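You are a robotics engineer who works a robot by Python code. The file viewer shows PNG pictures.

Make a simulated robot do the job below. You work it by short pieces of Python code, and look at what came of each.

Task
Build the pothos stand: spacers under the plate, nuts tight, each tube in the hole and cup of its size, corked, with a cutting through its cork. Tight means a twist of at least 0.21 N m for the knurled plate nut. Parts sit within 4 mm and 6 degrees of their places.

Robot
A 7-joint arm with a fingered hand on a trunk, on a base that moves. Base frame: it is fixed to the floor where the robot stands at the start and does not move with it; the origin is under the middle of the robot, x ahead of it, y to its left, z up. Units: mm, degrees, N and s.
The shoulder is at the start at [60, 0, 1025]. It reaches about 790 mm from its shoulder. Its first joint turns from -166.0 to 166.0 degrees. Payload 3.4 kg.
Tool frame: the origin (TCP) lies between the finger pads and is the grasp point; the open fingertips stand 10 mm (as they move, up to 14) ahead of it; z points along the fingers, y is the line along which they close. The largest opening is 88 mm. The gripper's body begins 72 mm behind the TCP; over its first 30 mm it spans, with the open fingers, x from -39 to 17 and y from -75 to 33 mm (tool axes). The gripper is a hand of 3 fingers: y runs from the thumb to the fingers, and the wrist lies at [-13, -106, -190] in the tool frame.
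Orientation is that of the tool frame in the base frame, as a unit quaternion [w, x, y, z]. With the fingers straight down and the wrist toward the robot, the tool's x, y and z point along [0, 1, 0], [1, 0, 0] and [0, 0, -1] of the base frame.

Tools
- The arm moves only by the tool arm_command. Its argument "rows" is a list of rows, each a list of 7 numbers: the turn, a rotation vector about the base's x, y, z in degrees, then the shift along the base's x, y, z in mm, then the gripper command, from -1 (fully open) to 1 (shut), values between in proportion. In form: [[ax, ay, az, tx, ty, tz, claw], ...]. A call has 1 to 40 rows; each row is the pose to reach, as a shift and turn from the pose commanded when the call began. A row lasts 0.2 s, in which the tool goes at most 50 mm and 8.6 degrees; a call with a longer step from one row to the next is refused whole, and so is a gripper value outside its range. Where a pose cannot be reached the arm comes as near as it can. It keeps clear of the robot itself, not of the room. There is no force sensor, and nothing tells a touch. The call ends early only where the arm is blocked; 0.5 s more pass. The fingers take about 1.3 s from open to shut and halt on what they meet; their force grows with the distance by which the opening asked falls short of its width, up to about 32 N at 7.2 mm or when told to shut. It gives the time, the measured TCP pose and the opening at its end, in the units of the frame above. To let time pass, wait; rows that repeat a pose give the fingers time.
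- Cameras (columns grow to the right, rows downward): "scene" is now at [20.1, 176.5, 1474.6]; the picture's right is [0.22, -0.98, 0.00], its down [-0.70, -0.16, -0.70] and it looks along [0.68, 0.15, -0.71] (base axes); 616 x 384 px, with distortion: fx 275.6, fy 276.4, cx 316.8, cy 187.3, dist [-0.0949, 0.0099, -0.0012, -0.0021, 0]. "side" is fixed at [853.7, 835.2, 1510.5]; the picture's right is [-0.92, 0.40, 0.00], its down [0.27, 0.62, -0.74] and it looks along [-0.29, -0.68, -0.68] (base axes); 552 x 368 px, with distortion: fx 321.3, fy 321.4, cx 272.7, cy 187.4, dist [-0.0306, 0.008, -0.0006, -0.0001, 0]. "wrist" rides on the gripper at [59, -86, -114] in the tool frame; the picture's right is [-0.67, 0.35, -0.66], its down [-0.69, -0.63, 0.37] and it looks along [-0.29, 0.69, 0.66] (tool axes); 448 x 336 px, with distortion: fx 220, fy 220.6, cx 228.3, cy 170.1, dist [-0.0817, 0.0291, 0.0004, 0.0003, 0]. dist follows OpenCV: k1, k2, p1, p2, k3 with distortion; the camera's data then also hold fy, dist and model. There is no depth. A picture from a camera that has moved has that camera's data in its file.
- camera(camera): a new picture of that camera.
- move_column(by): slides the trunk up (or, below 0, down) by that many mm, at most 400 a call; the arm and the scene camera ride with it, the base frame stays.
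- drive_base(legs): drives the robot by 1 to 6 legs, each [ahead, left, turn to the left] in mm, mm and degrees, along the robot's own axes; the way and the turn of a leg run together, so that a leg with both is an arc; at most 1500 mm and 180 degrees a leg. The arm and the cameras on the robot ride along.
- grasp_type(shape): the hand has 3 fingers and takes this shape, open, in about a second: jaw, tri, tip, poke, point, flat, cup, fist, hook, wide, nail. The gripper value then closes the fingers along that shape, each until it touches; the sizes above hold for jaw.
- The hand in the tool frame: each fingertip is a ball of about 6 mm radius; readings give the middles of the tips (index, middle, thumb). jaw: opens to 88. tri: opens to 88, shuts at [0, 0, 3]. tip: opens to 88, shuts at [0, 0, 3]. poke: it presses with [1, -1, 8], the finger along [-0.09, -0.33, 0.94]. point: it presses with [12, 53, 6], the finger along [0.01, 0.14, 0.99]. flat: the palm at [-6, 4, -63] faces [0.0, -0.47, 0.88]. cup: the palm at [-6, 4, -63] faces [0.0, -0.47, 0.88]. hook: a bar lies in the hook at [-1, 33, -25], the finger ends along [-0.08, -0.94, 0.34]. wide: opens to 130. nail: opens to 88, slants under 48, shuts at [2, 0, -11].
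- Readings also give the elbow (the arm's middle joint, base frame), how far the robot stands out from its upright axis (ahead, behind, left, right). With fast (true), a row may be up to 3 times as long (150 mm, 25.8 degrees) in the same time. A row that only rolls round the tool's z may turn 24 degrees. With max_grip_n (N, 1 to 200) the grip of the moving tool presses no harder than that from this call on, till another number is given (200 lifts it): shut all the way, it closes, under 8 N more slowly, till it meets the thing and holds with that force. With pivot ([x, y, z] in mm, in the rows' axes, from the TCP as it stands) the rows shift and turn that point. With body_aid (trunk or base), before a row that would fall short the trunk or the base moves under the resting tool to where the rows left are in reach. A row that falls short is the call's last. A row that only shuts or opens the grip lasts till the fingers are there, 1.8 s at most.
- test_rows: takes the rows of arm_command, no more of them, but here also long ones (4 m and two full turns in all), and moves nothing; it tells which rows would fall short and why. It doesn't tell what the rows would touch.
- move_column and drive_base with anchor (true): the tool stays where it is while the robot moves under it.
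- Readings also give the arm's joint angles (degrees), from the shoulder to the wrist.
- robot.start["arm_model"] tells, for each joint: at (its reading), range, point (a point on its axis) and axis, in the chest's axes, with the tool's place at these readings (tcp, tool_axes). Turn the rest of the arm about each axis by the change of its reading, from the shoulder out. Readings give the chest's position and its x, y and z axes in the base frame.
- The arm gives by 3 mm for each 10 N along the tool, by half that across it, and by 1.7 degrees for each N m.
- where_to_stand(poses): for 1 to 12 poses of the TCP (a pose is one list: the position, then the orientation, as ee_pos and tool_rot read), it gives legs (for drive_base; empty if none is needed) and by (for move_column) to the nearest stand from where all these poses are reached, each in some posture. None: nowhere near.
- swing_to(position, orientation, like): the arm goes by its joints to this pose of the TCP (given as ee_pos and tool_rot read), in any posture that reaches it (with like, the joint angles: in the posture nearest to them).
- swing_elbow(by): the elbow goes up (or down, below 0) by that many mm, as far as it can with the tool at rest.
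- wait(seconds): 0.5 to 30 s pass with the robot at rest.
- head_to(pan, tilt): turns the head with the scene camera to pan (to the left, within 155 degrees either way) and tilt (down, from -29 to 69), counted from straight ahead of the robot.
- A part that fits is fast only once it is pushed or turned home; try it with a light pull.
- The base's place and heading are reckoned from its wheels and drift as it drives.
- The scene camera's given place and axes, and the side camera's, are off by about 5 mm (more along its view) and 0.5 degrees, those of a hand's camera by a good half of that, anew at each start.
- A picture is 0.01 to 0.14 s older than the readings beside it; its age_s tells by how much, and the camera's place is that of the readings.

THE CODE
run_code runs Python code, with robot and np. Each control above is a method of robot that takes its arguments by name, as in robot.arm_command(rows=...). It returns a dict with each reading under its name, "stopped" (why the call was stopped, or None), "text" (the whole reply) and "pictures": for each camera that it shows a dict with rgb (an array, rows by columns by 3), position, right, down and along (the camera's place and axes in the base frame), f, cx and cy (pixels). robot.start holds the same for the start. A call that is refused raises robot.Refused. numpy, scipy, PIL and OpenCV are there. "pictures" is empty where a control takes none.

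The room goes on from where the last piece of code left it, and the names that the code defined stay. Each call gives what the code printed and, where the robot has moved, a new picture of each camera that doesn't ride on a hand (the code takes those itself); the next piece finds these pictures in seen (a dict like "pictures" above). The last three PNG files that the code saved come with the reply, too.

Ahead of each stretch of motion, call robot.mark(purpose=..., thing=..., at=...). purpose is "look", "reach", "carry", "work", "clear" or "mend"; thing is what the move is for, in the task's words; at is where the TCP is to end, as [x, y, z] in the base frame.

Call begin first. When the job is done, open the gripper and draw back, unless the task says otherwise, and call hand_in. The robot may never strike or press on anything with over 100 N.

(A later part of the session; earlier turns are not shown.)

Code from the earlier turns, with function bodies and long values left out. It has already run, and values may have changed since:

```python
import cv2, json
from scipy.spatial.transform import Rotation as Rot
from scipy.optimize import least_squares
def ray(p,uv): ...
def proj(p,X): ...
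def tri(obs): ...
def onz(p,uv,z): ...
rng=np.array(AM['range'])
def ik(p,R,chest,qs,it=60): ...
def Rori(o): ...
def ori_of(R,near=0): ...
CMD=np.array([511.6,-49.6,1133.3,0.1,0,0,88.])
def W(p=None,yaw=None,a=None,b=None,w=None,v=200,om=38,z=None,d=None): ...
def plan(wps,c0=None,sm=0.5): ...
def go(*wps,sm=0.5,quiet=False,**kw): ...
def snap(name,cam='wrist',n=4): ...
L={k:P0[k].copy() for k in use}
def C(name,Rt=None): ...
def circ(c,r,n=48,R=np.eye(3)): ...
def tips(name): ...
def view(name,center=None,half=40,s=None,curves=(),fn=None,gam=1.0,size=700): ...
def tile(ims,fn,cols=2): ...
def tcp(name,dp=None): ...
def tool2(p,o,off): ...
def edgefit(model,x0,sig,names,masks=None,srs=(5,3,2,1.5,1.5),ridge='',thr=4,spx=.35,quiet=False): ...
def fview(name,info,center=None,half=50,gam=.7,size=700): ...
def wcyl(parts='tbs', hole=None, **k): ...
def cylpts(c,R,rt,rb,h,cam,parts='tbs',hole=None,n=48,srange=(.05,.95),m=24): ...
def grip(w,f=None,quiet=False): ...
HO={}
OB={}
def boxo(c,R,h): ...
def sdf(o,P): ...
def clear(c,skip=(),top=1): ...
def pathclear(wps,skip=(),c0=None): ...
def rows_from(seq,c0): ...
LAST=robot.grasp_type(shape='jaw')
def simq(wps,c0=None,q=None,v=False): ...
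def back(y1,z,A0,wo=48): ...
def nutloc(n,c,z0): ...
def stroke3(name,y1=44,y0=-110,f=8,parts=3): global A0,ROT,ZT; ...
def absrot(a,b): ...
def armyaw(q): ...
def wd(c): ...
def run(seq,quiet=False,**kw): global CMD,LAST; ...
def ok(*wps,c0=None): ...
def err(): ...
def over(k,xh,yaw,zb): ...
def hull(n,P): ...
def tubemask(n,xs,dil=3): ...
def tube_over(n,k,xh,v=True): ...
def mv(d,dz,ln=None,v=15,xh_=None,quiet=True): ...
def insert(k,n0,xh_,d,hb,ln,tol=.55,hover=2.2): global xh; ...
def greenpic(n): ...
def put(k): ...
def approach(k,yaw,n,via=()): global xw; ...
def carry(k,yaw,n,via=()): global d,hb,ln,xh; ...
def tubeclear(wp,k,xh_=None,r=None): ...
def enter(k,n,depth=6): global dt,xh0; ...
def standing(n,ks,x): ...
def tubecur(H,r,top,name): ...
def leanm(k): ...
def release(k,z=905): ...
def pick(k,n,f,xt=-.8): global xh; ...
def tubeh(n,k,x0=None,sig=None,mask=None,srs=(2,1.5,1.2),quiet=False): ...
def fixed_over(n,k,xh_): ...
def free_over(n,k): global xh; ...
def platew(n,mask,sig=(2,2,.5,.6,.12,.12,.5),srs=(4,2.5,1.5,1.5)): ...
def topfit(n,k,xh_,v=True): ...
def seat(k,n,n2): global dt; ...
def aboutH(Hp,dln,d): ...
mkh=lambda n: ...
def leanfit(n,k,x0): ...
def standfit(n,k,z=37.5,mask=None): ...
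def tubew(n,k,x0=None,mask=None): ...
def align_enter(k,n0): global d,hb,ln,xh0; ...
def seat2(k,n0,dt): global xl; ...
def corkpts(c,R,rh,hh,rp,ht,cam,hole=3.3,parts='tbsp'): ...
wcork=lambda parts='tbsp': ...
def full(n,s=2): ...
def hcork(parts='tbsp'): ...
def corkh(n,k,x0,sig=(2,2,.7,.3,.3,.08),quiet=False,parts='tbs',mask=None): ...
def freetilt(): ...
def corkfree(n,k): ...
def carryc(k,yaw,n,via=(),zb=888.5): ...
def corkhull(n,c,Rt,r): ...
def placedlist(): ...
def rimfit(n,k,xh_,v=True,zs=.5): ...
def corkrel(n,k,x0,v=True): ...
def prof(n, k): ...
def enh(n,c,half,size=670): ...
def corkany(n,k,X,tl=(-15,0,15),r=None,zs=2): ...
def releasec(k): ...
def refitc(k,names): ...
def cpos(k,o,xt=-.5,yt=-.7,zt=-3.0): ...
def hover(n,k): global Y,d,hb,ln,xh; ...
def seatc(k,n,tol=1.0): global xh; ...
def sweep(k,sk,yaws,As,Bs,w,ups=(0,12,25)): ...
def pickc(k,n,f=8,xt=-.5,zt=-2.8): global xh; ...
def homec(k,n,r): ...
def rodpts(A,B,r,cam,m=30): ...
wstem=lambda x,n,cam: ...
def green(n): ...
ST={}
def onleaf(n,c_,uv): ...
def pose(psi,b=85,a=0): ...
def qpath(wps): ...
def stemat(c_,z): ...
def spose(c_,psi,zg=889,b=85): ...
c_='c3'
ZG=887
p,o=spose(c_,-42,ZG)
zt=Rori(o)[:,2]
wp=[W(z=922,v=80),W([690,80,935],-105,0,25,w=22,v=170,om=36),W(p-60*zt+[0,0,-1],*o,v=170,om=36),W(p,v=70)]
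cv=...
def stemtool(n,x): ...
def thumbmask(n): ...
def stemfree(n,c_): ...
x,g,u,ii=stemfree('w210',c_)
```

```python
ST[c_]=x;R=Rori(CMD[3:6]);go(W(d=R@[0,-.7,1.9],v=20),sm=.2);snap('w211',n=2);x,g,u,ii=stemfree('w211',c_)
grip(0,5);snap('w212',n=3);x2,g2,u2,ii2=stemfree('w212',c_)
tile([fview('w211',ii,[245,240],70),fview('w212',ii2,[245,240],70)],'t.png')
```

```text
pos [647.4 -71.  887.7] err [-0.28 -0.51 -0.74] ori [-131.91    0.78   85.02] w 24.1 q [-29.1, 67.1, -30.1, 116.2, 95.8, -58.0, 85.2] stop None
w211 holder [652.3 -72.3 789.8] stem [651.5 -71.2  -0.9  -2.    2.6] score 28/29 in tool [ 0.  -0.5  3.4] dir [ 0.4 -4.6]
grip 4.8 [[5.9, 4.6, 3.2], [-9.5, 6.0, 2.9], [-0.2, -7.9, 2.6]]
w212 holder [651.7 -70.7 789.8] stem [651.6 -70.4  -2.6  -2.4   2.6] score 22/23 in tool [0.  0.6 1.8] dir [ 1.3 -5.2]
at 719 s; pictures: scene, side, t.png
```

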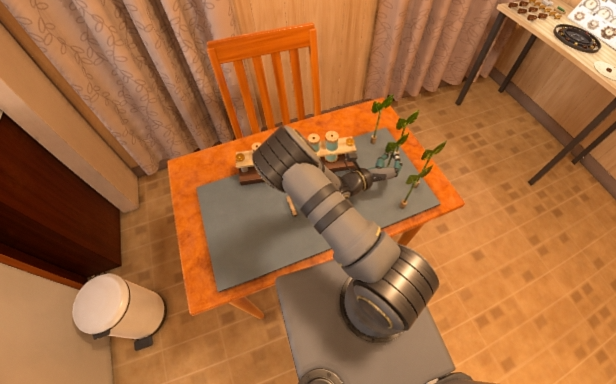

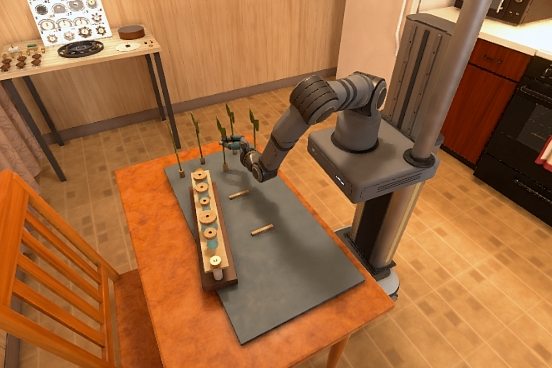

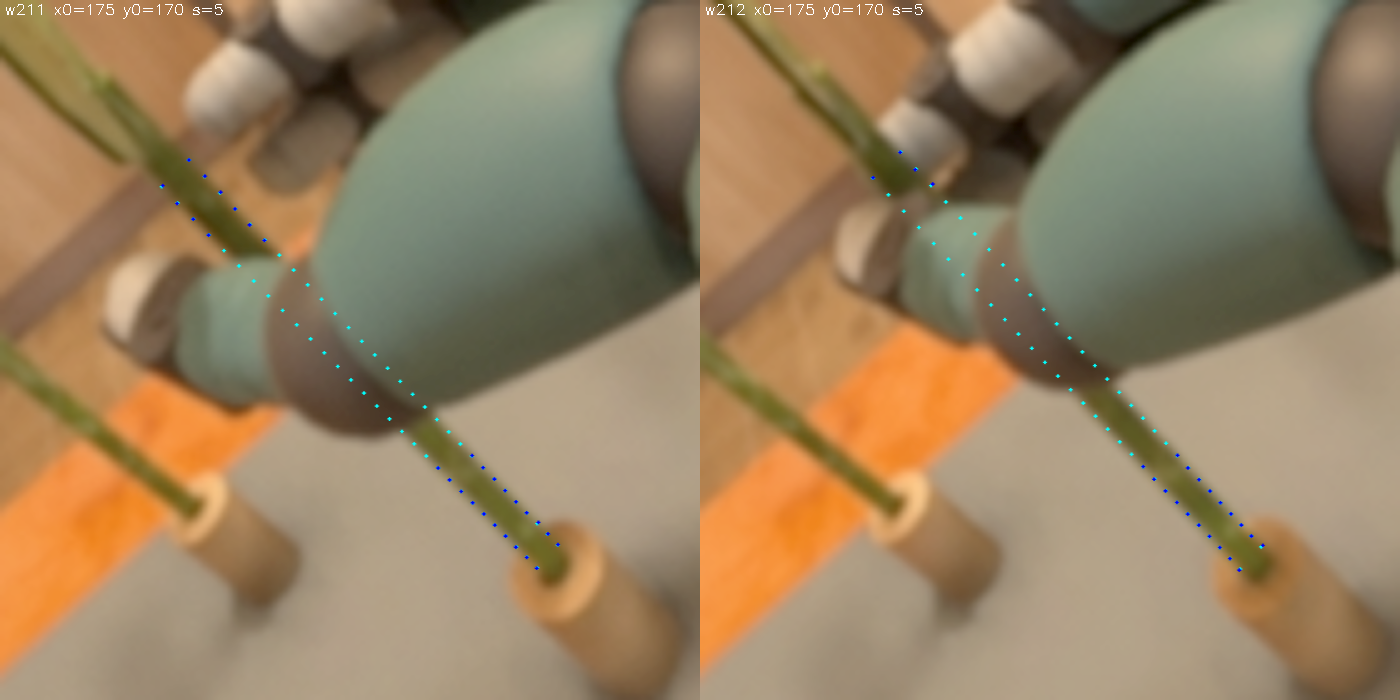

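```python
H=L['cup1'];robot.mark(purpose='carry',thing='cutting',at=[float(H[0]),float(H[1]),917.])
go(W(d=[-.2,-.2,16],v=35),sm=.25);print(LAST['fingertips']);snap('w213',n=2)
hx,ih=edgefit(wcyl('tsb'),HO[c_],[2,2,3,.01,.01,.1,.01,.5],['w213'],masks={'w213':thumbmask('w213')},srs=(4,2,1.5))
if hx[2]<793:
    go(W(d=[0,0,28],v=50),sm=.25);print(LAST['fingertips']);snap('w214',n=4);snap('sd214','side');snap('sc214','scene')
    tile([view('w213',[245,240],half=90),view('w214',[245,240],half=90),view('sd214',CMD[:3]-[0,0,50],half=45),view('sc214',CMD[:3]-[0,0,50],half=45)],'t.png')
```

```text
pos [645.9 -70.1 903. ] err [-1.58  0.59 -1.44] ori [-131.93    0.75   84.94] w 3.6 q [-30.0, 63.8, -31.2, 118.7, 95.1, -58.0, 84.1] stop None
[[4.7, 2.9, 1.3], [-8.8, 4.9, 2.6], [-0.2, -7.9, 2.6]]
fit [650.74 -70.14 791.48  -0.     0.     8.93  -0.    29.74] sd [0.23 1.07 1.44 0.01 0.01 0.08 0.01 0.4 ] {'w213': (110, 0.17)}
pos [646.7 -69.5 931.4] err [-0.78  1.19 -1.04] ori [-131.91    0.78   85.02] w 1.4 q [-31.3, 58.0, -33.4, 122.0, 93.9, -57.9, 81.5] stop None
[[4.5, 5.0, 3.0], [-8.8, 4.9, 2.6], [0.2, -6.9, 1.7]]
at 722 s; pictures: scene, side, t.png
```

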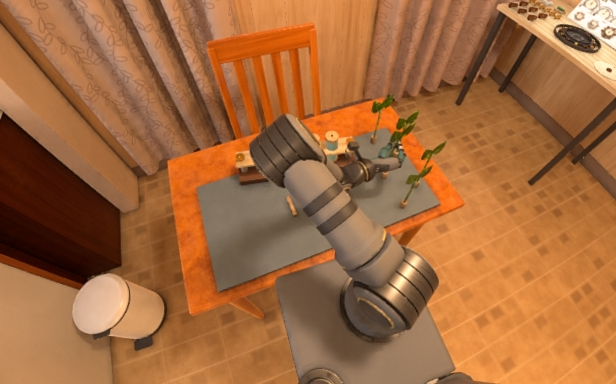

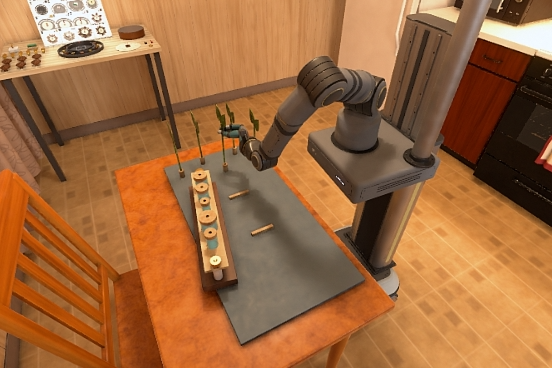

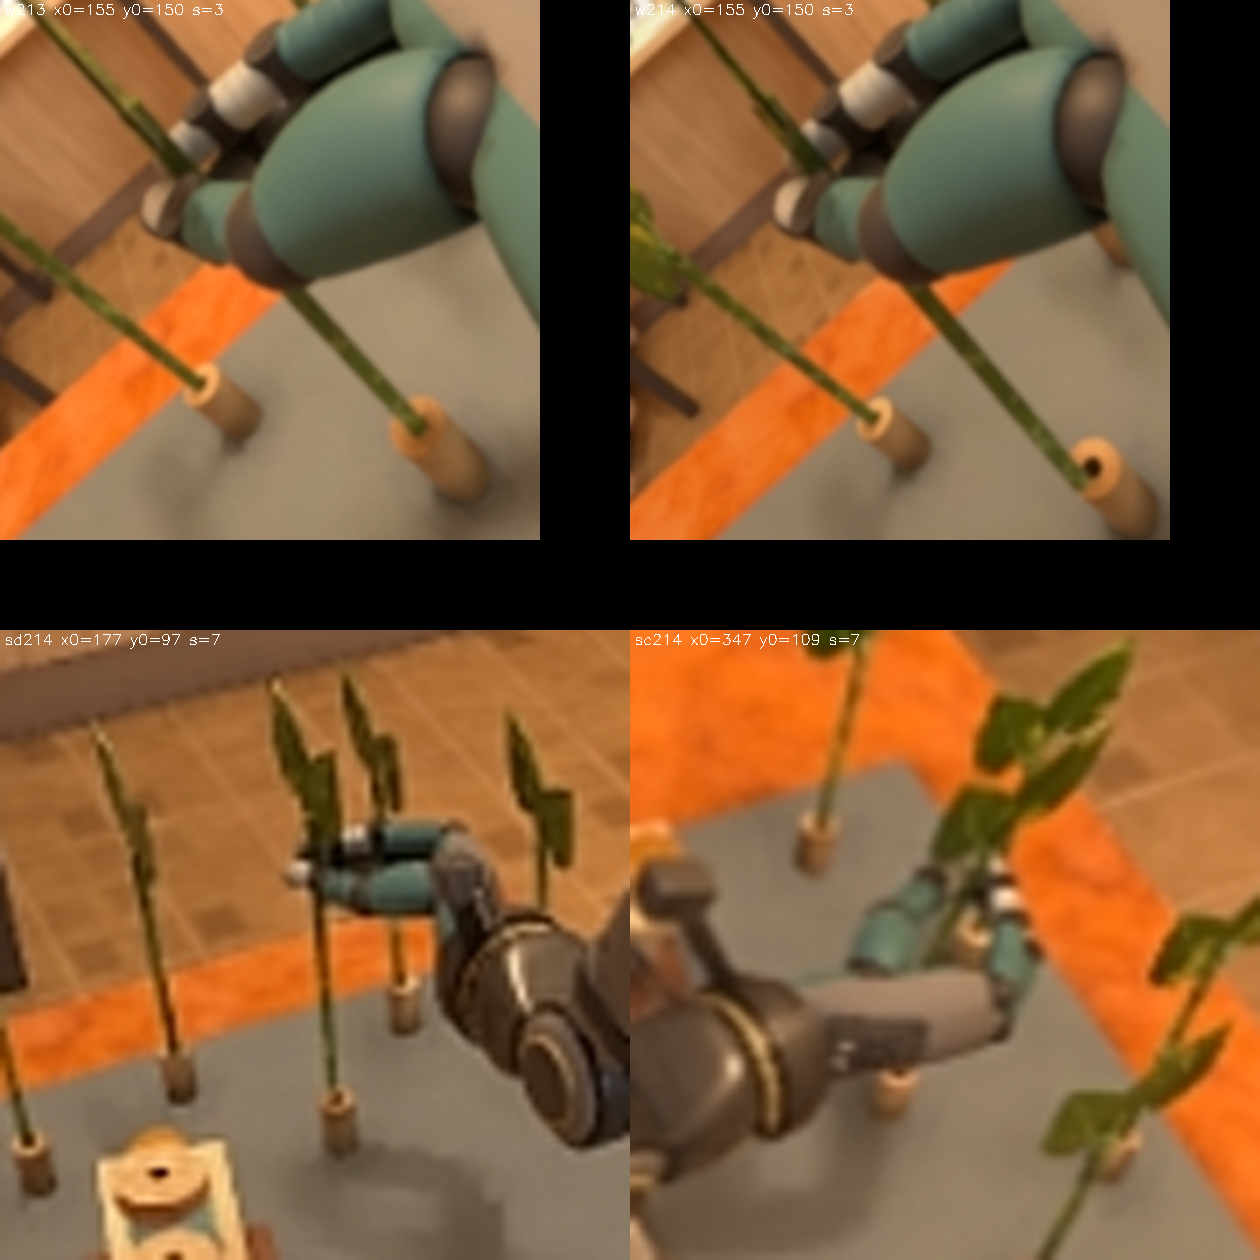

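```python
RS=2.6
def stemw(s,R,t):
    G=t+R@[0,s[0],s[1]];T=t+R@s[2:5];return G,T,(G-T)/np.linalg.norm(G-T)
def stempts(G,T,u,cam,top=14,tip=True,lo=1.5):
    Lg=np.linalg.norm(G-T);a=[rodpts(T+u*lo,T+u*(Lg-45),RS,cam,m=40),rodpts(G+u*2,G+u*top,RS,cam,m=10)]
    if tip:a.append(cylpts(T+u*5,Rot.align_vectors([u],[[0,0,1]])[0].as_matrix(),RS,RS,5,cam,'b',n=16))
    return [np.concatenate(z) for z in zip(*a)]
def hstem(x,n,cam):
    return stempts(*stemw(x,*tcp(n)),cam)
def stemh(n,s0,sig=(.4,2,.3,6,6),spread=(0,),quiet=False,mask=None,srs=(3,2,1.5,1.2)):
    best=None;s0=np.array(s0,float);sig=np.array(sig,float)
    for dy in spread:
      for dz in spread:
        xs=s0+[0,0,0,dy,dz];x,ii=edgefit(hstem,xs,sig,[n],masks={n:mask or thumbmask(n)},srs=srs,thr=5,quiet=True);e=ii[n]['e'];sc=np.exp(-.5*(e/.4)**2).sum()+2*np.exp(-.5*(e[-6:]/.4)**2).sum()-.5*(((x-s0)/sig)**2).sum()
        if best is None or sc>best[0]:best=(sc,x,ii)
    if not quiet:print(n,'stem in tool',best[1].round(1),'score %.0f/%d'%(best[0],len(best[2][n]['e'])))
    return best[1],best[2]
R,t=tcp('w214');o_,dr=ray(C('w214'),[155+(1086-630+.5)/3-.5,150+484.5/3-.5])
for tx in(-120,-123,-126,-129):
    ot=R.T@(o_-t);dt=R.T@dr;T=ot+dt*(tx-ot[0])/dt[0];s,ii=stemh('w214',np.r_[-1.2,0,T]);G,Tw,u=stemw(s,R,t);print('  tip',Tw.round(1),'lean',np.degrees(u[:2]).round(1),'side px',proj(C('sd214'),Tw)[0].round(1),'scene px',proj(C('sc214'),Tw)[0].round(1))
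    if tx==-126:sh=s;im=fview('w214',ii,[255,250],70);cv=[np.linspace(G,Tw,10),circ(np.r_[650.3,-69.8,789.4],9)]
tile([im,view('w214',Tw,half=16),view('sd214',Tw+[0,0,15],half=20,curves=cv),view('sd214',Tw+[0,0,15],half=20)],'t.png')
```

```text
w214 stem in tool [  -1.1   -1.7 -120.   -13.     6.4] score 94/92
  tip [654.  -56.  811.9] lean [-3.4 -5.5] side px [223.9 161. ] scene px [382.1 167.6]
w214 stem in tool [  -1.1   -1.7 -123.   -11.8    8.4] score 93/91
  tip [654.5 -58.  808.8] lean [-3.6 -4.4] side px [223.7 161.4] scene px [382.4 167.9]
w214 stem in tool [  -1.1   -1.7 -126.   -10.6   10.4] score 92/91
  tip [655.  -60.  805.6] lean [-3.7 -3.4] side px [223.5 161.8] scene px [382.8 168.2]
w214 stem in tool [  -1.1   -1.7 -129.    -9.4   12.4] score 88/89
  tip [655.6 -62.1 802.4] lean [-3.9 -2.4] side px [223.3 162.2] scene px [383.1 168.5]
at 722 s; pictures: t.png
```

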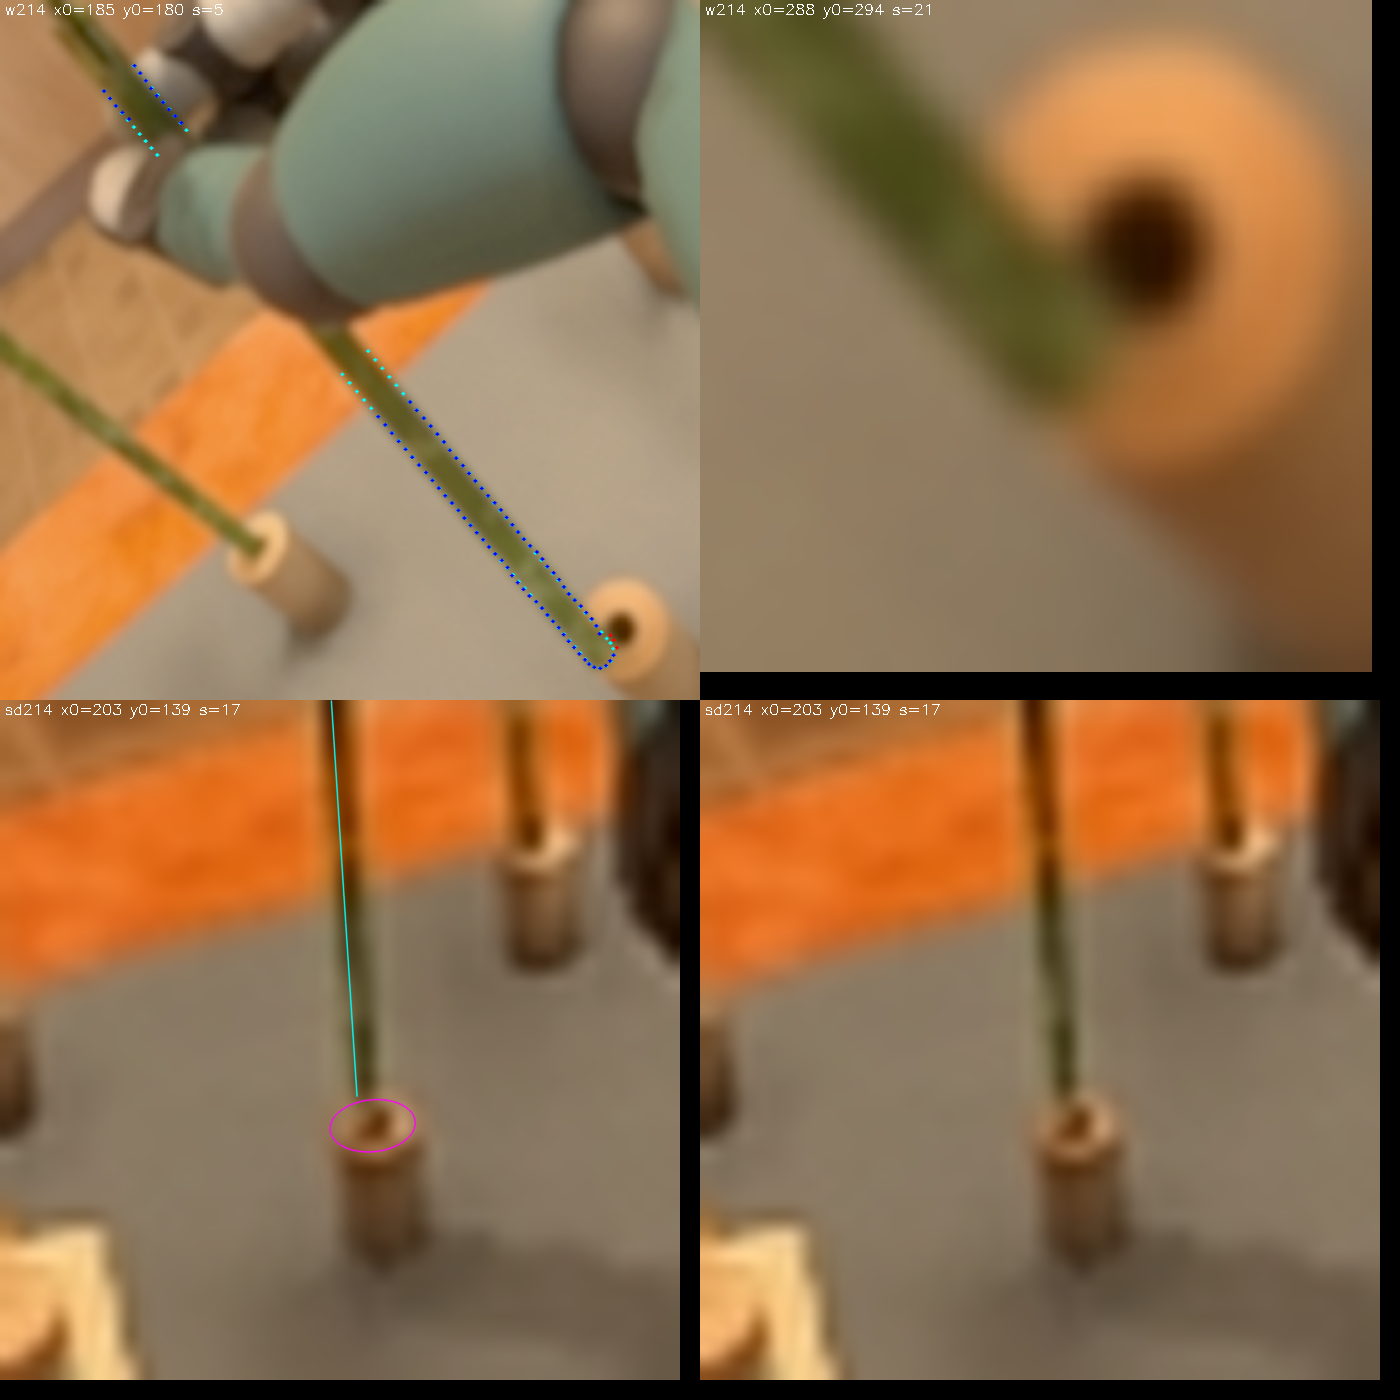

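```python
def slevel(s,psi):
    u=np.r_[0,s[0],s[1]]-s[2:5];u/=np.linalg.norm(u);r=least_squares(lambda ab:(Rori([psi-90,*ab])@u)[:2],[0,85]);return np.array([psi-90,*r.x])
def stemclear(wp,s,skip=(),leaf=None):
    seq=np.vstack([[CMD],plan(wp,sm=.45)]);fine=np.vstack([np.linspace(a,b,4)[1:] for a,b in zip(seq[:-1],seq[1:])]);G=np.r_[0,s[0],s[1]];T=s[2:5];u=(G-T)/np.linalg.norm(G-T)
    P=np.vstack([np.linspace(T,G+20*u,30)]+[G+u*h+38*np.array([0,np.cos(a),np.sin(a)]) for h in(22,50,80) for a in np.linspace(0,2*np.pi,12,endpoint=False)]);best=(1e9,)
    for c in fine:
        Pw=P@Rori(c[3:6]).T+c[:3]
        for kk,o in OB.items():
            if kk in skip:continue
            v=sdf(o,Pw).min()-RS
            if v<best[0]:best=(round(float(v),1),kk,c[:3].round(0))
    return best
for q in 'sl':OB.pop(c_+q,None)
CT={'cup1':'corkM','cup2':'corkBig','cup3':'corkS','cup4':'corkFL','cup5':'corkL'}
CP={'cup1':np.array([793.7,308.7,893.7]),'cup2':np.array([785.8,253.,893.7]),'cup3':np.array([777.3,194.2,893.7]),'cup4':np.array([770.5,137.2,893.7]),'cup5':np.array([762.8,80.,893.7])}
cup='cup1';o=slevel(sh,-12);e=np.array([np.cos(np.radians(131)),np.sin(np.radians(131)),0])
p=tool2(CP[cup]+[0,0,10]+e*7.5,o,sh[2:5])-[0,-.7,-1.4];print(o,p)
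wp=[W([655,30,1000],yaw=-126,v=170),W([725,230,1040],yaw=-110,a=o[1],b=o[2],v=200),W(p,*o,v=130)]
print(pathclear(wp),stemclear(wp,sh),stemclear(wp[:2],sh),simq(wp))
if pathclear(wp)[0][0]>8 and stemclear(wp,sh)[0]>6 and ok(*wp):
    go(*wp,sm=.5);print(LAST['fingertips']);snap('w215',n=4);snap('sd215','side',n=6);snap('sc215','scene')
    s,ii=stemh('w215',sh,spread=(-5,0,5));G,Tw,u=stemw(s,*tcp('w215'));print(Tw,np.degrees(u[:2]));cv=[np.linspace(G,Tw,10),circ(CP[cup],3.65)]
    tile([fview('w215',ii,[260,255],75),view('w215',Tw,half=30,curves=cv[1:]),view('sd215',Tw+[0,0,15],half=24,curves=cv),view('sc215',Tw+[0,0,15],half=24,curves=cv)],'t.png')
```

```text
[-102.     -4.27   84.5 ] [ 790.19  313.6  1031.93]
((26.9, 'c2l', 3), array([ 648.,  -69.,  934., -132.,    1.,   85.,    0.])) (8.0, 'corkMin', array([ 790.,  314., 1032.])) (15.4, 'c3h', array([648., -69., 934.])) (array([-55.,  52., -20.,  86., 104., -79.,  39.]), 26, np.float64(0.0))
pos [ 791.2  313.1 1029.9] err [ 1.01 -0.5  -2.03] ori [-101.98   -4.34   84.42] w 0.0 q [-54.6, 52.9, -19.1, 86.0, 103.0, -78.9, 39.0] stop None
[[4.5, 1.1, 3.1], [-10.1, 1.6, 3.2], [-0.4, -3.4, 1.0]]
w215 stem in tool [  -1.    -3.6 -126.   -10.1   11.8] score 28/34
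[791.33 313.54 902.9 ] [-1.27  0.56]
at 725 s; pictures: scene, side, t.png
```

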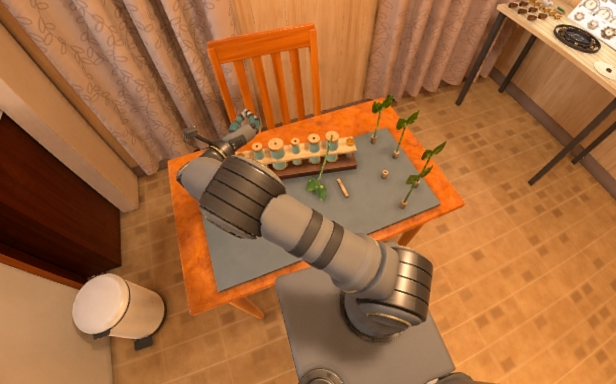

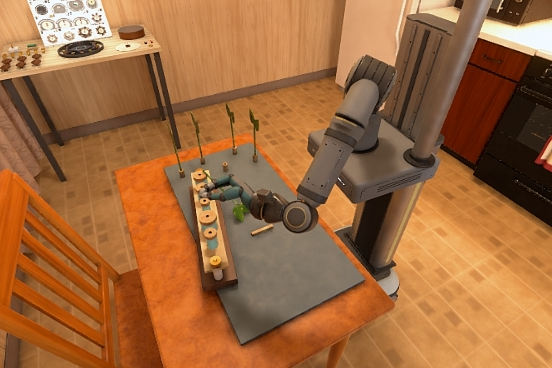

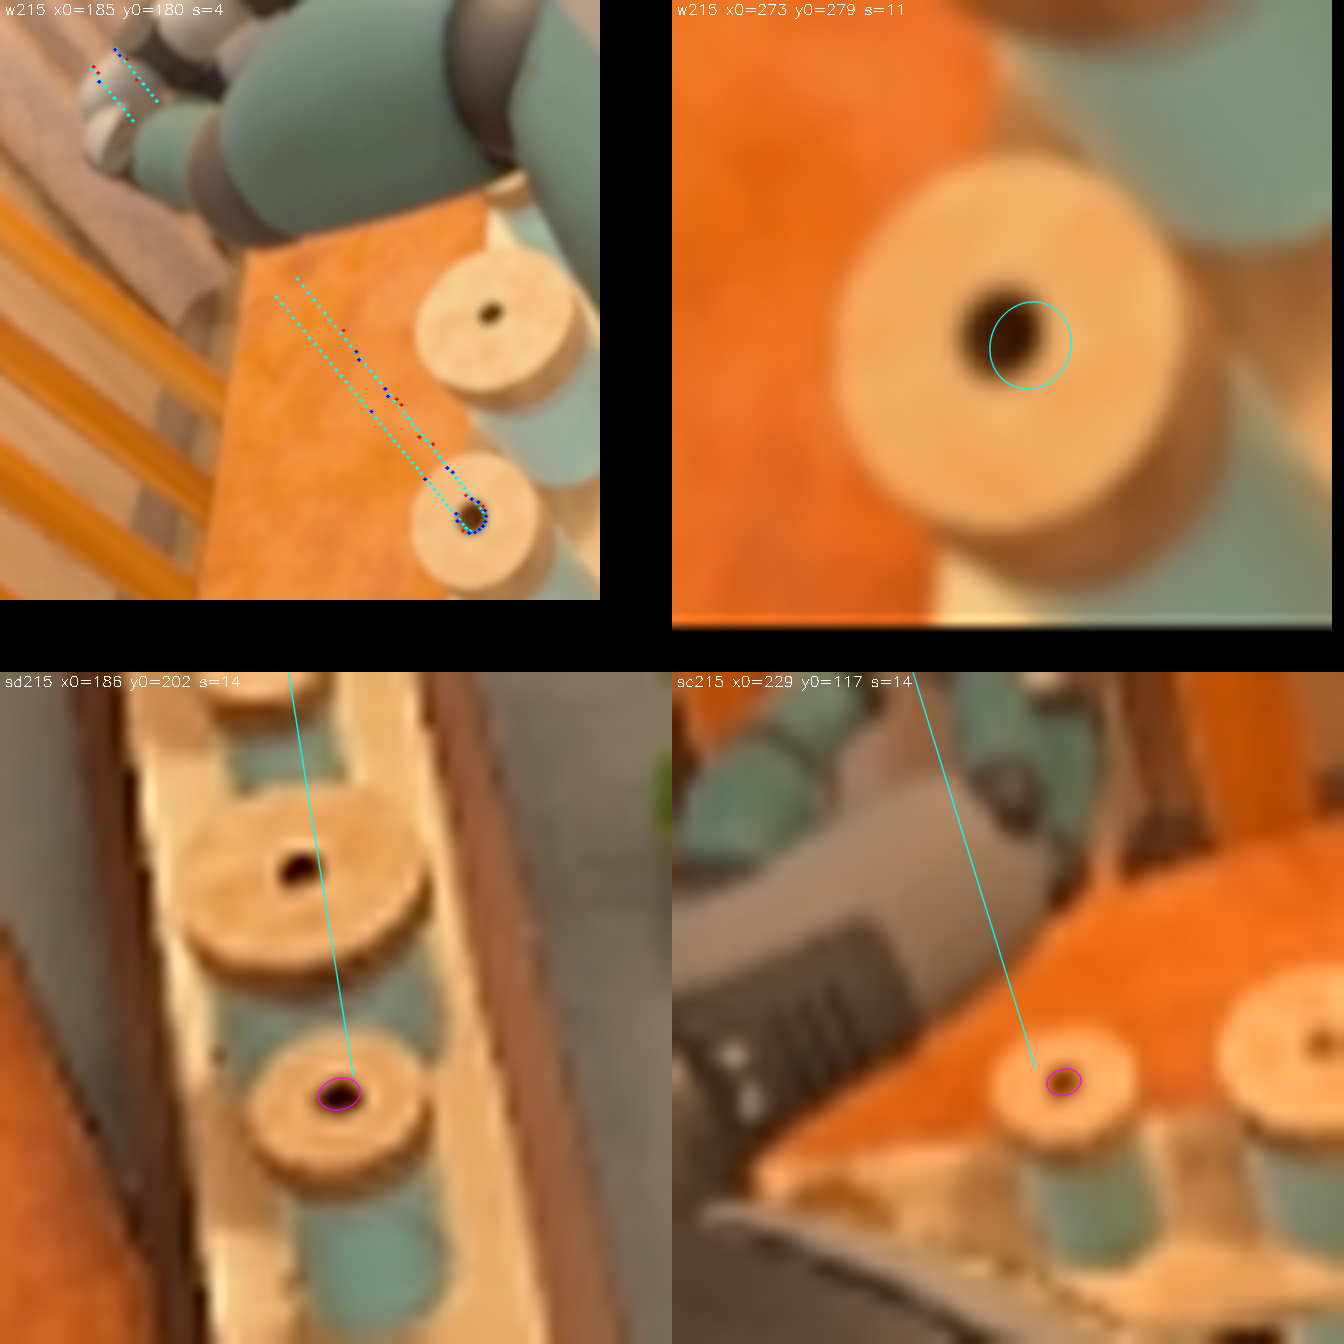

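```python
snap('sc216','scene',n=8);snap('sd216','side',n=8);snap('w216',n=3)
tile([view('sc216',[322,168],half=45,size=900),view('sd216',[222,198],half=45,size=900),full('w216')],'t.png')
```

```text
at 725 s; pictures: t.png
```

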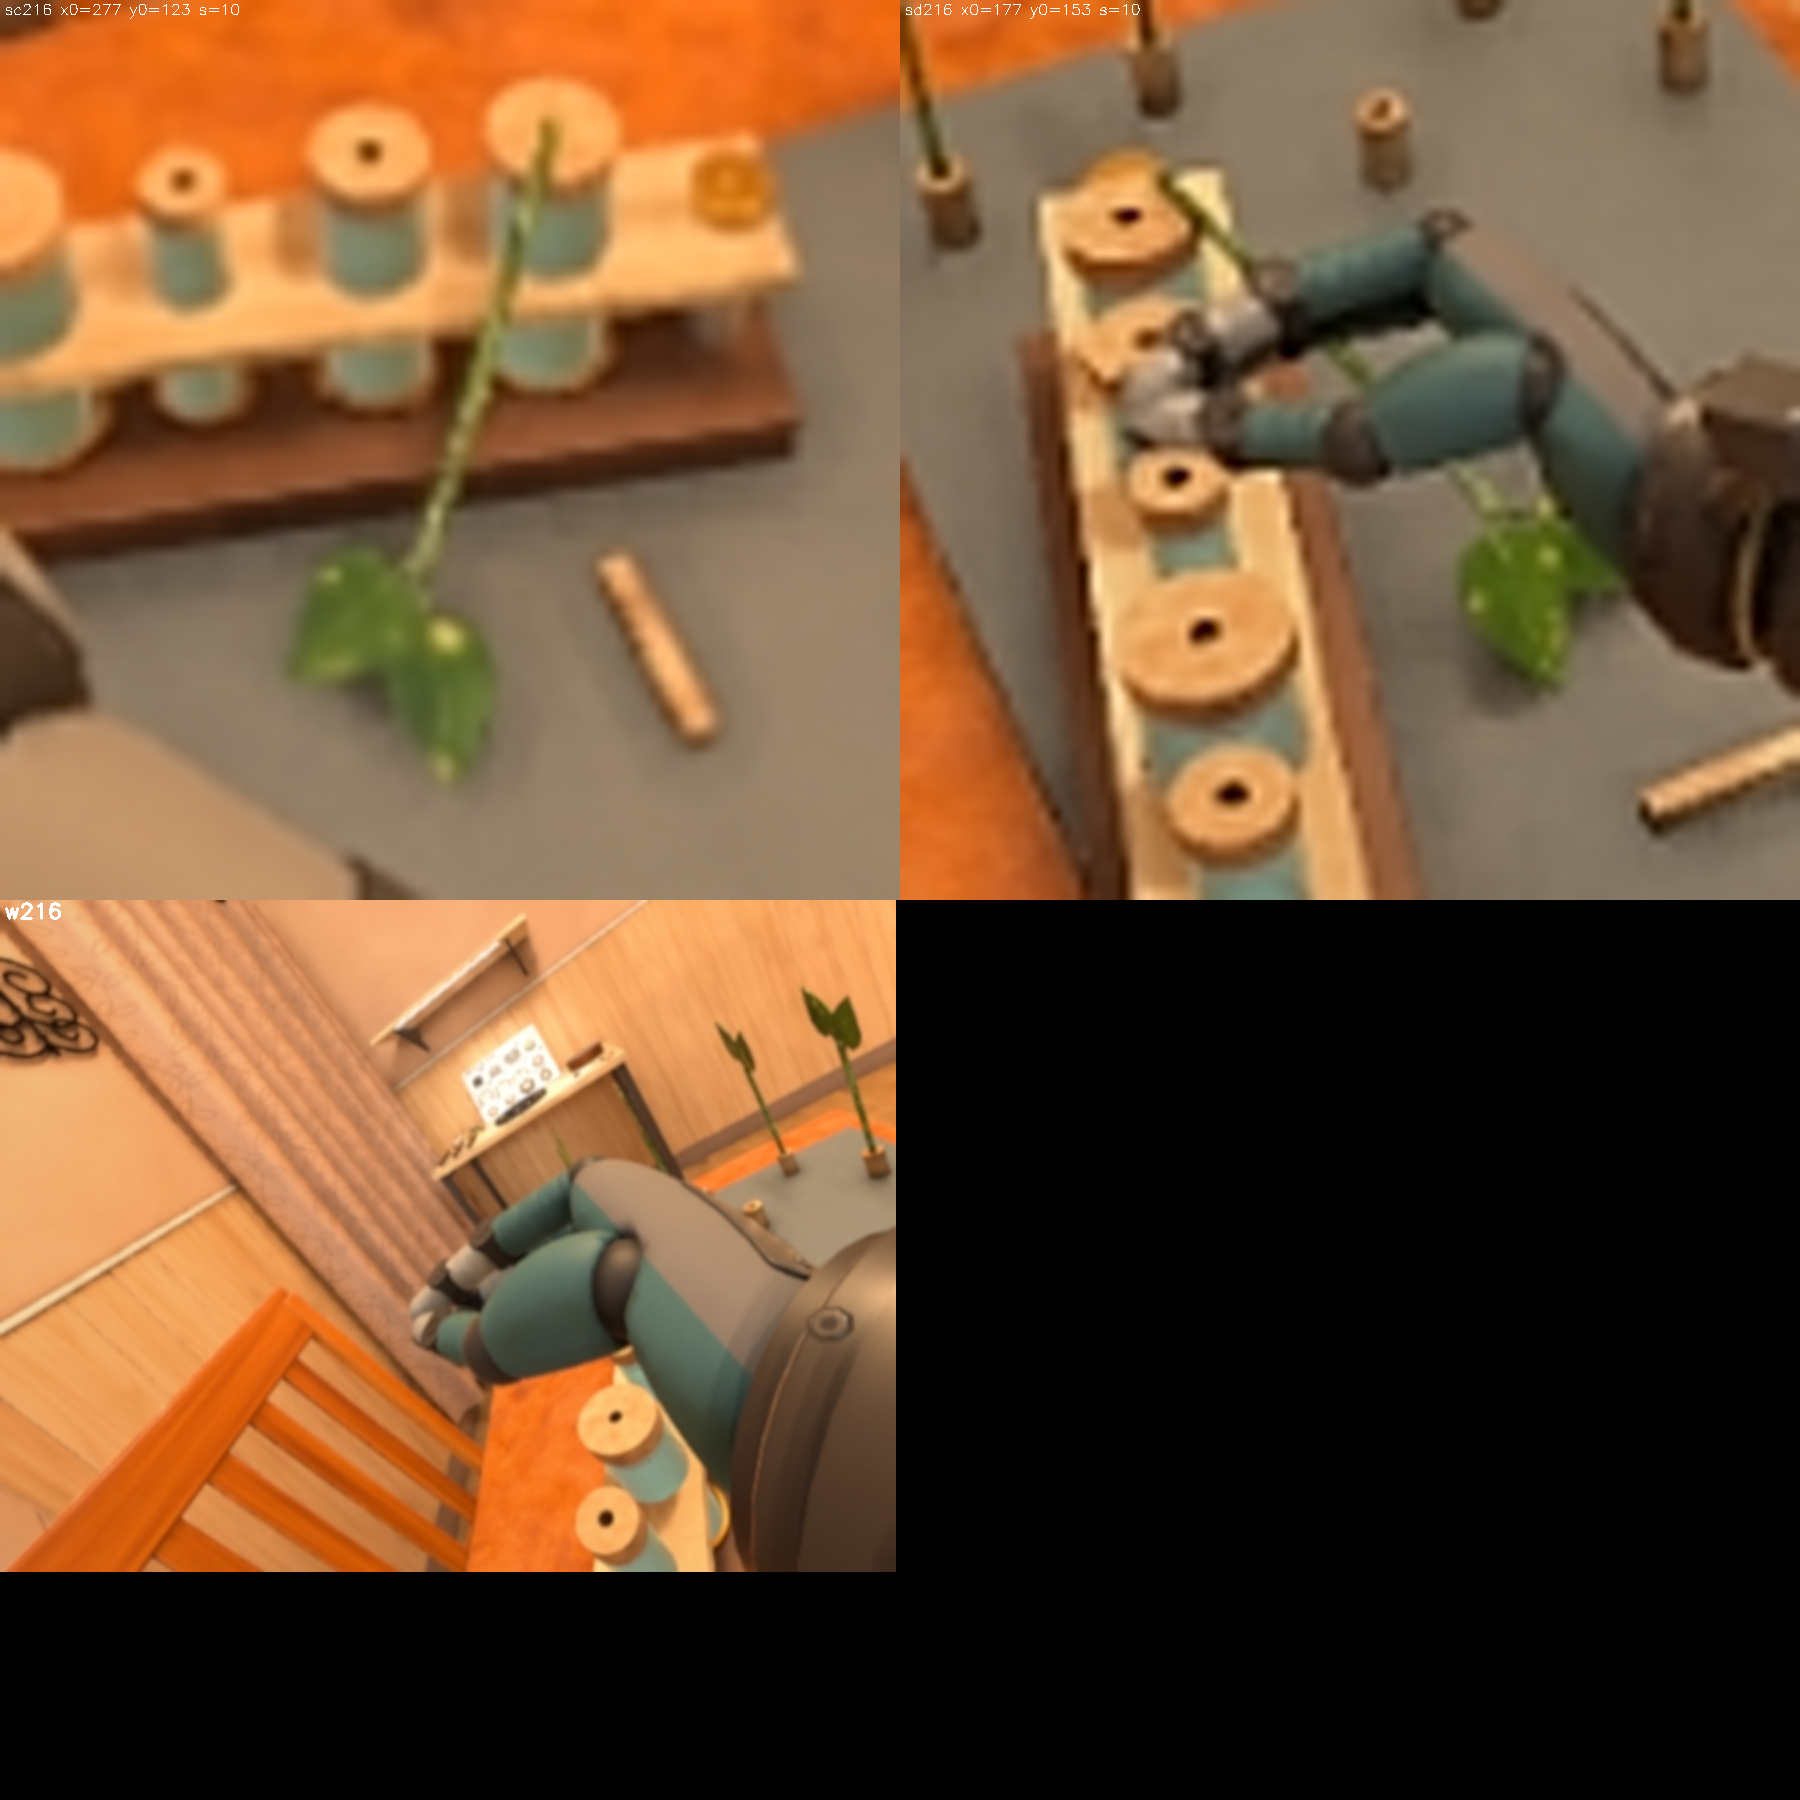

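```python
sc,sd=C('sc216'),C('sd216')
f1=lambda u,v:[277+(u+.5)/10-.5,123+(v+.5)/10-.5];f2=lambda u,v:[177+(u-900+.5)/10-.5,153+(v+.5)/10-.5]
for nm,a,b in[('holeS',(183,180),(1176,477)),('holeFL',(369,151),(1150,337)),('tip',(550,122),(1162,176)),('junction',(418,572),(1492,506)),('leafL tip',(292,682),(1552,690))]:
    print(nm,tri([(sc,f1(*a)),(sd,f2(*b))]))
print('leafR tip on mat',onz(sc,f1(452,785),762),'leafL tip on mat',onz(sc,f1(292,682),762))
```

```text
holeS (array([778.46, 193.92, 892.52]), [0.30370088002810586, 0.3037008800280889])
holeFL (array([771.06, 137.16, 893.99]), [0.19180179180450077, 0.19180179180476997])
tip (array([752.49,  86.01, 908.78]), [0.36056209479923007, 0.3605620947993734])
junction (array([679.84, 150.55, 801.4 ]), [0.7065025799567476, 0.7065025799567802])
leafL tip (array([677.99, 193.96, 760.08]), [1.0015832209348725, 1.0015832209351074])
leafR tip on mat [624.11 157.51 762.  ] leafL tip on mat [676.   194.94 762.  ]
at 725 s; pictures: none, as the robot has not moved
```

```python
from scipy.spatial.transform import Slerp
def plan2(wps,c0=None,sm=.45):
    """wps: (p,R,w,v,om); turns by the shortest way between the points"""
    c=(CMD if c0 is None else c0);ps=[c[:3]];Rs=[Rot.from_matrix(Rori(c[3:6]))];ws=[c[6]];ts=[0]
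    for p,R,w,v,om in wps:
        R=Rs[-1] if R is None else Rot.from_matrix(R);w=ws[-1] if w is None else w
        ts.append(ts[-1]+max(np.linalg.norm(p-ps[-1])/v,np.degrees((R*Rs[-1].inv()).magnitude())/om,abs(w-ws[-1])/70,.05));ps.append(np.array(p,float));Rs.append(R);ws.append(w)
    sl=Slerp(ts,Rot.concatenate(Rs));T=ts[-1]+sm;N=int(np.ceil(T/.2-1e-6));out=[];y=c[3];ps=np.array(ps)
    for t in np.arange(1,N+1)*T/N:
        tt=np.clip(t-np.linspace(0,sm,15),0,ts[-1]);o=ori_of(sl(tt).mean().as_matrix(),y);y=o[0];out.append([*[np.interp(tt,ts,ps[:,j]).mean() for j in range(3)],*o,np.interp(tt,ts,ws).mean()])
    return np.array(out)
def sim2(seq,q=None):
    q=np.array(LAST['joint angles']) if q is None else q;chest=np.array(LAST['chest position']);mx=em=0;lim=99
    for c in seq:
        q_=q;q,e=ik(c[:3],Rori(c[3:6]),chest,q);em=max(em,e);mx=max(mx,np.abs(q-q_).max()/.2);lim=min(lim,(q-rng[:,0]).min(),(rng[:,1]-q).min())
    return q.round(0),round(mx),round(em,1),round(lim)
def clear2(seq,skip=()):
    r=[clear(c,skip) for c in seq];i=int(np.argmin([a[0] for a in r]));return r[i],seq[i][:3].round(0)
def held2(seq,s,skip=()):
    G=np.r_[0,s[0],s[1]];T=s[2:5];u=(G-T)/np.linalg.norm(G-T)
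    P=np.vstack([np.linspace(T,G+20*u,30)]+[G+u*h+38*np.array([0,np.cos(a),np.sin(a)]) for h in(22,50,80) for a in np.linspace(0,2*np.pi,12,endpoint=False)]);best=(1e9,)
    for c in seq:
        Pw=P@Rori(c[3:6]).T+c[:3]
        for kk,o in OB.items():
            if kk in skip:continue
            v=sdf(o,Pw).min()-RS
            if v<best[0]:best=(round(float(v),1),kk,c[:3].round(0))
    return best
OB['mat']=boxo(np.array([650,170,741.]),np.eye(3),[260,450,21])
TF=np.array([752.2,86.1,909.]);JF=np.array([679.5,150.5,801.6]);dF=(JF-TF)/np.linalg.norm(JF-TF);GF=JF-21*dF
def Rpick(g):
    z=np.array([0,0,-1.]);z=z-dF*(z@dF);z/=np.linalg.norm(z);z=Rot.from_rotvec(dF*np.radians(g)).apply(z);return np.c_[dF,np.cross(z,dF),z]
lf=np.array([677,194.5,761])-JF;lf-=dF*(lf@dF);lf/=np.linalg.norm(lf);lf2=np.array([624,157.5,762])-JF;lf2-=dF*(lf2@dF);lf2/=np.linalg.norm(lf2);print(lf,lf2);lf=(lf-lf2)/np.linalg.norm(lf-lf2)
for g in(-45,-30,-15,0,15,30,45):
    Rp=Rpick(g);c=np.r_[GF-Rp@[0,-.8,2.8],ori_of(Rp),20];print(g,c.round(0),clear(c),wd(c).round(),'leaf in tool',np.degrees(np.arctan2(*(Rp.T@lf)[[2,1]])).round(),[(psi,np.degrees(Rot.from_matrix(Rori([psi-90,0,90])@Rp.T).magnitude()).round(),((np.degrees(np.arctan2(*(Rori([psi-90,0,90])@Rp.T@lf)[[1,0]]))-82+90)%180-90).round()) for psi in(-40,-10,20,45)])
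```

```text
[ 0.73  0.68 -0.09] [-0.78 -0.61  0.16]
-45 [688. 141. 819.  85. -28. -57.  20.] (4.2, 'mat', 15) 366.0 leaf in tool 56.0 [(-40, np.float64(164.0), np.float64(24.0)), (-10, np.float64(154.0), np.float64(54.0)), (20, np.float64(147.0), np.float64(84.0)), (45, np.float64(142.0), np.float64(-71.0))]
-30 [688. 142. 819.  72. -20. -52.  20.] (30.2, 'mat', 15) 319.0 leaf in tool 41.0 [(-40, np.float64(169.0), np.float64(9.0)), (-10, np.float64(159.0), np.float64(39.0)), (20, np.float64(150.0), np.float64(69.0)), (45, np.float64(144.0), np.float64(-86.0))]
-15 [688. 143. 819.  60. -10. -49.  20.] (33.4, 'plate', 5) 287.0 leaf in tool 26.0 [(-40, np.float64(174.0), np.float64(-6.0)), (-10, np.float64(164.0), np.float64(24.0)), (20, np.float64(154.0), np.float64(54.0)), (45, np.float64(148.0), np.float64(79.0))]
0 [689. 143. 819.  48.  -0. -48.  20.] (30.4, 'base', 2) 280.0 leaf in tool 11.0 [(-40, np.float64(179.0), np.float64(-21.0)), (-10, np.float64(169.0), np.float64(9.0)), (20, np.float64(159.0), np.float64(39.0)), (45, np.float64(151.0), np.float64(64.0))]
15 [690. 144. 819.  37.  10. -49.  20.] (22.2, 'plate', 3) 298.0 leaf in tool -4.0 [(-40, np.float64(175.0), np.float64(-36.0)), (-10, np.float64(174.0), np.float64(-6.0)), (20, np.float64(164.0), np.float64(24.0)), (45, np.float64(156.0), np.float64(49.0))]
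30 [690. 144. 819.  25.  20. -52.  20.] (13.0, 'plate', 3) 337.0 leaf in tool -19.0 [(-40, np.float64(170.0), np.float64(-51.0)), (-10, np.float64(179.0), np.float64(-21.0)), (20, np.float64(169.0), np.float64(9.0)), (45, np.float64(160.0), np.float64(34.0))]
45 [691. 144. 818.  12.  28. -57.  20.] (9.0, 'plate', 3) 388.0 leaf in tool -34.0 [(-40, np.float64(165.0), np.float64(-66.0)), (-10, np.float64(175.0), np.float64(-36.0)), (20, np.float64(174.0), np.float64(-6.0)), (45, np.float64(165.0), np.float64(19.0))]
at 725 s; pictures: none, as the robot has not moved
```

```python
OB['fs']=boxo((TF+JF)/2,Rpick(0),[73,3,3]);OB['fl']=boxo(JF+28*dF,np.c_[dF,lf,np.cross(dF,lf)],[31,39,2])
s0=np.array([-.8,2.8,-124.5,-.8,2.8])
for g in(-15,0,15):
    Rp=Rpick(g);pg=GF-Rp@[0,-.8,2.8];zt=Rp[:,2]
    for mid in([720,230,960],[760,200,960],[700,150,940]):
        Rm=Slerp([0,1],Rot.from_matrix([Rori(CMD[3:6]),Rp]))(.55).as_matrix()
        seq=plan2([(np.array(mid),Rm,20,200,40),(pg-50*zt,Rp,20,200,40),(pg,None,None,70,40)]);r=sim2(seq)
        print(g,mid,len(seq),r,clear2(seq,('fs',)),'wrist mid',(Rm@[-13,-106,-190]).round(),'cam',(Rm@[59,-86,-114]).round())
```

```text
-15 [720, 230, 960] 26 (array([-64.,  96., -56., 135.,   4., -87.,  16.]), 31, np.float64(0.0), 1) ((6.6, 'fl', 2), array([688., 143., 819.])) wrist mid [-218.   -2.   -5.] cam [-138.   67.  -18.]
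-15 [760, 200, 960] 26 (array([-64.,  97., -57., 135.,   5., -87.,  17.]), 34, np.float64(0.0), 2) ((6.6, 'fl', 2), array([688., 143., 819.])) wrist mid [-218.   -2.   -5.] cam [-138.   67.  -18.]
-15 [700, 150, 940] 26 (array([-70., 105., -58., 135.,  10., -86.,  26.]), 36, np.float64(0.0), 2) ((5.5, 'shelf', 14), array([675., 154., 893.])) wrist mid [-218.   -2.   -5.] cam [-138.   67.  -18.]
0 [720, 230, 960] 27 (array([-60.,  69., -51., 136.,  -6., -61.,  -5.]), 32, np.float64(0.0), 1) ((5.9, 'fl', 2), array([689., 143., 819.])) wrist mid [-215.   18.   29.] cam [-133.   79.    1.]
0 [760, 200, 960] 27 (array([-62.,  72., -53., 136.,  -5., -61.,  -1.]), 36, np.float64(0.0), 2) ((5.9, 'fl', 2), array([689., 143., 819.])) wrist mid [-215.   18.   29.] cam [-133.   79.    1.]
0 [700, 150, 940] 27 (array([-66.,  76., -55., 136.,  -5., -62.,   5.]), 36, np.float64(6.4), 1) ((5.9, 'fl', 2), array([689., 143., 819.])) wrist mid [-215.   18.   29.] cam [-133.   79.    1.]
15 [720, 230, 960] 27 (array([-53.,  52., -41., 132.,   9., -35., -31.]), 30, np.float64(0.0), 6) ((5.9, 'fl', 2), array([688., 146., 821.])) wrist mid [-205.   39.   61.] cam [-123.   92.   20.]
15 [760, 200, 960] 27 (array([-57.,  55., -44., 132.,   7., -34., -25.]), 33, np.float64(0.0), 9) ((5.9, 'fl', 2), array([688., 146., 821.])) wrist mid [-205.   39.   61.] cam [-123.   92.   20.]
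15 [700, 150, 940] 27 (array([-62.,  59., -49., 132.,   2., -34., -16.]), 38, np.float64(0.0), 1) ((5.9, 'fl', 2), array([688., 146., 821.])) wrist mid [-205.   39.   61.] cam [-123.   92.   20.]
at 725 s; pictures: none, as the robot has not moved
```

```python
def ok2(seq):
    st=max(1,int(np.ceil(len(seq)/39)));s=list(seq[::-1][::st][::-1]);t=robot.test_rows(rows=rows_from(s,CMD))['text']
    if 'every row is in reach' not in t:print(t);return False
    return True
Rp=Rpick(7);pg=GF-Rp@[0,-.8,2.8]-[0,-.7,-1.4];zt=Rp[:,2];Rm=Slerp([0,1],Rot.from_matrix([Rori(CMD[3:6]),Rp]))(.5).as_matrix();R8=Slerp([0,1],Rot.from_matrix([Rori(CMD[3:6]),Rp]))(.8).as_matrix()
seq=plan2([(np.array([785,235,975]),Rm,20,200,40),(np.array([715,185,905]),R8,20,200,40),(pg-35*zt,Rp,20,200,40)]);r=sim2(seq);cl=clear2(seq);print(len(seq),r,cl,min(wd(c) for c in seq))
if cl[0][0]>12 and r[3]>3 and ok2(seq):
    robot.mark(purpose='mend',thing='cutting',at=pg.tolist());run(seq,max_grip_n=4);snap('w217',n=3);snap('sd217','side',n=6);snap('sc217','scene',n=6);cv=[np.linspace(TF,JF,30),GF]
    tile([view('w217',[200,168],half=168,curves=cv,size=700),view('sd217',GF,half=40,curves=cv),view('sc217',GF,half=40,curves=cv)],'t.png')
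```

```text
24 (array([-66.,  54., -51., 140.,  -1., -44., -16.]), 32, np.float64(0.0), 6) ((27.4, 'corkSin', 2), array([720., 189., 910.])) 260.778950150084
pos [674.1 162.  840.7] err [ 1.25 -2.31 -2.97] ori [ 42.99   4.54 -48.22] w 20.2 q [-66.4, 55.4, -50.9, 139.8, -0.9, -44.1, -14.0] stop None
at 730 s; pictures: scene, side, t.png
```

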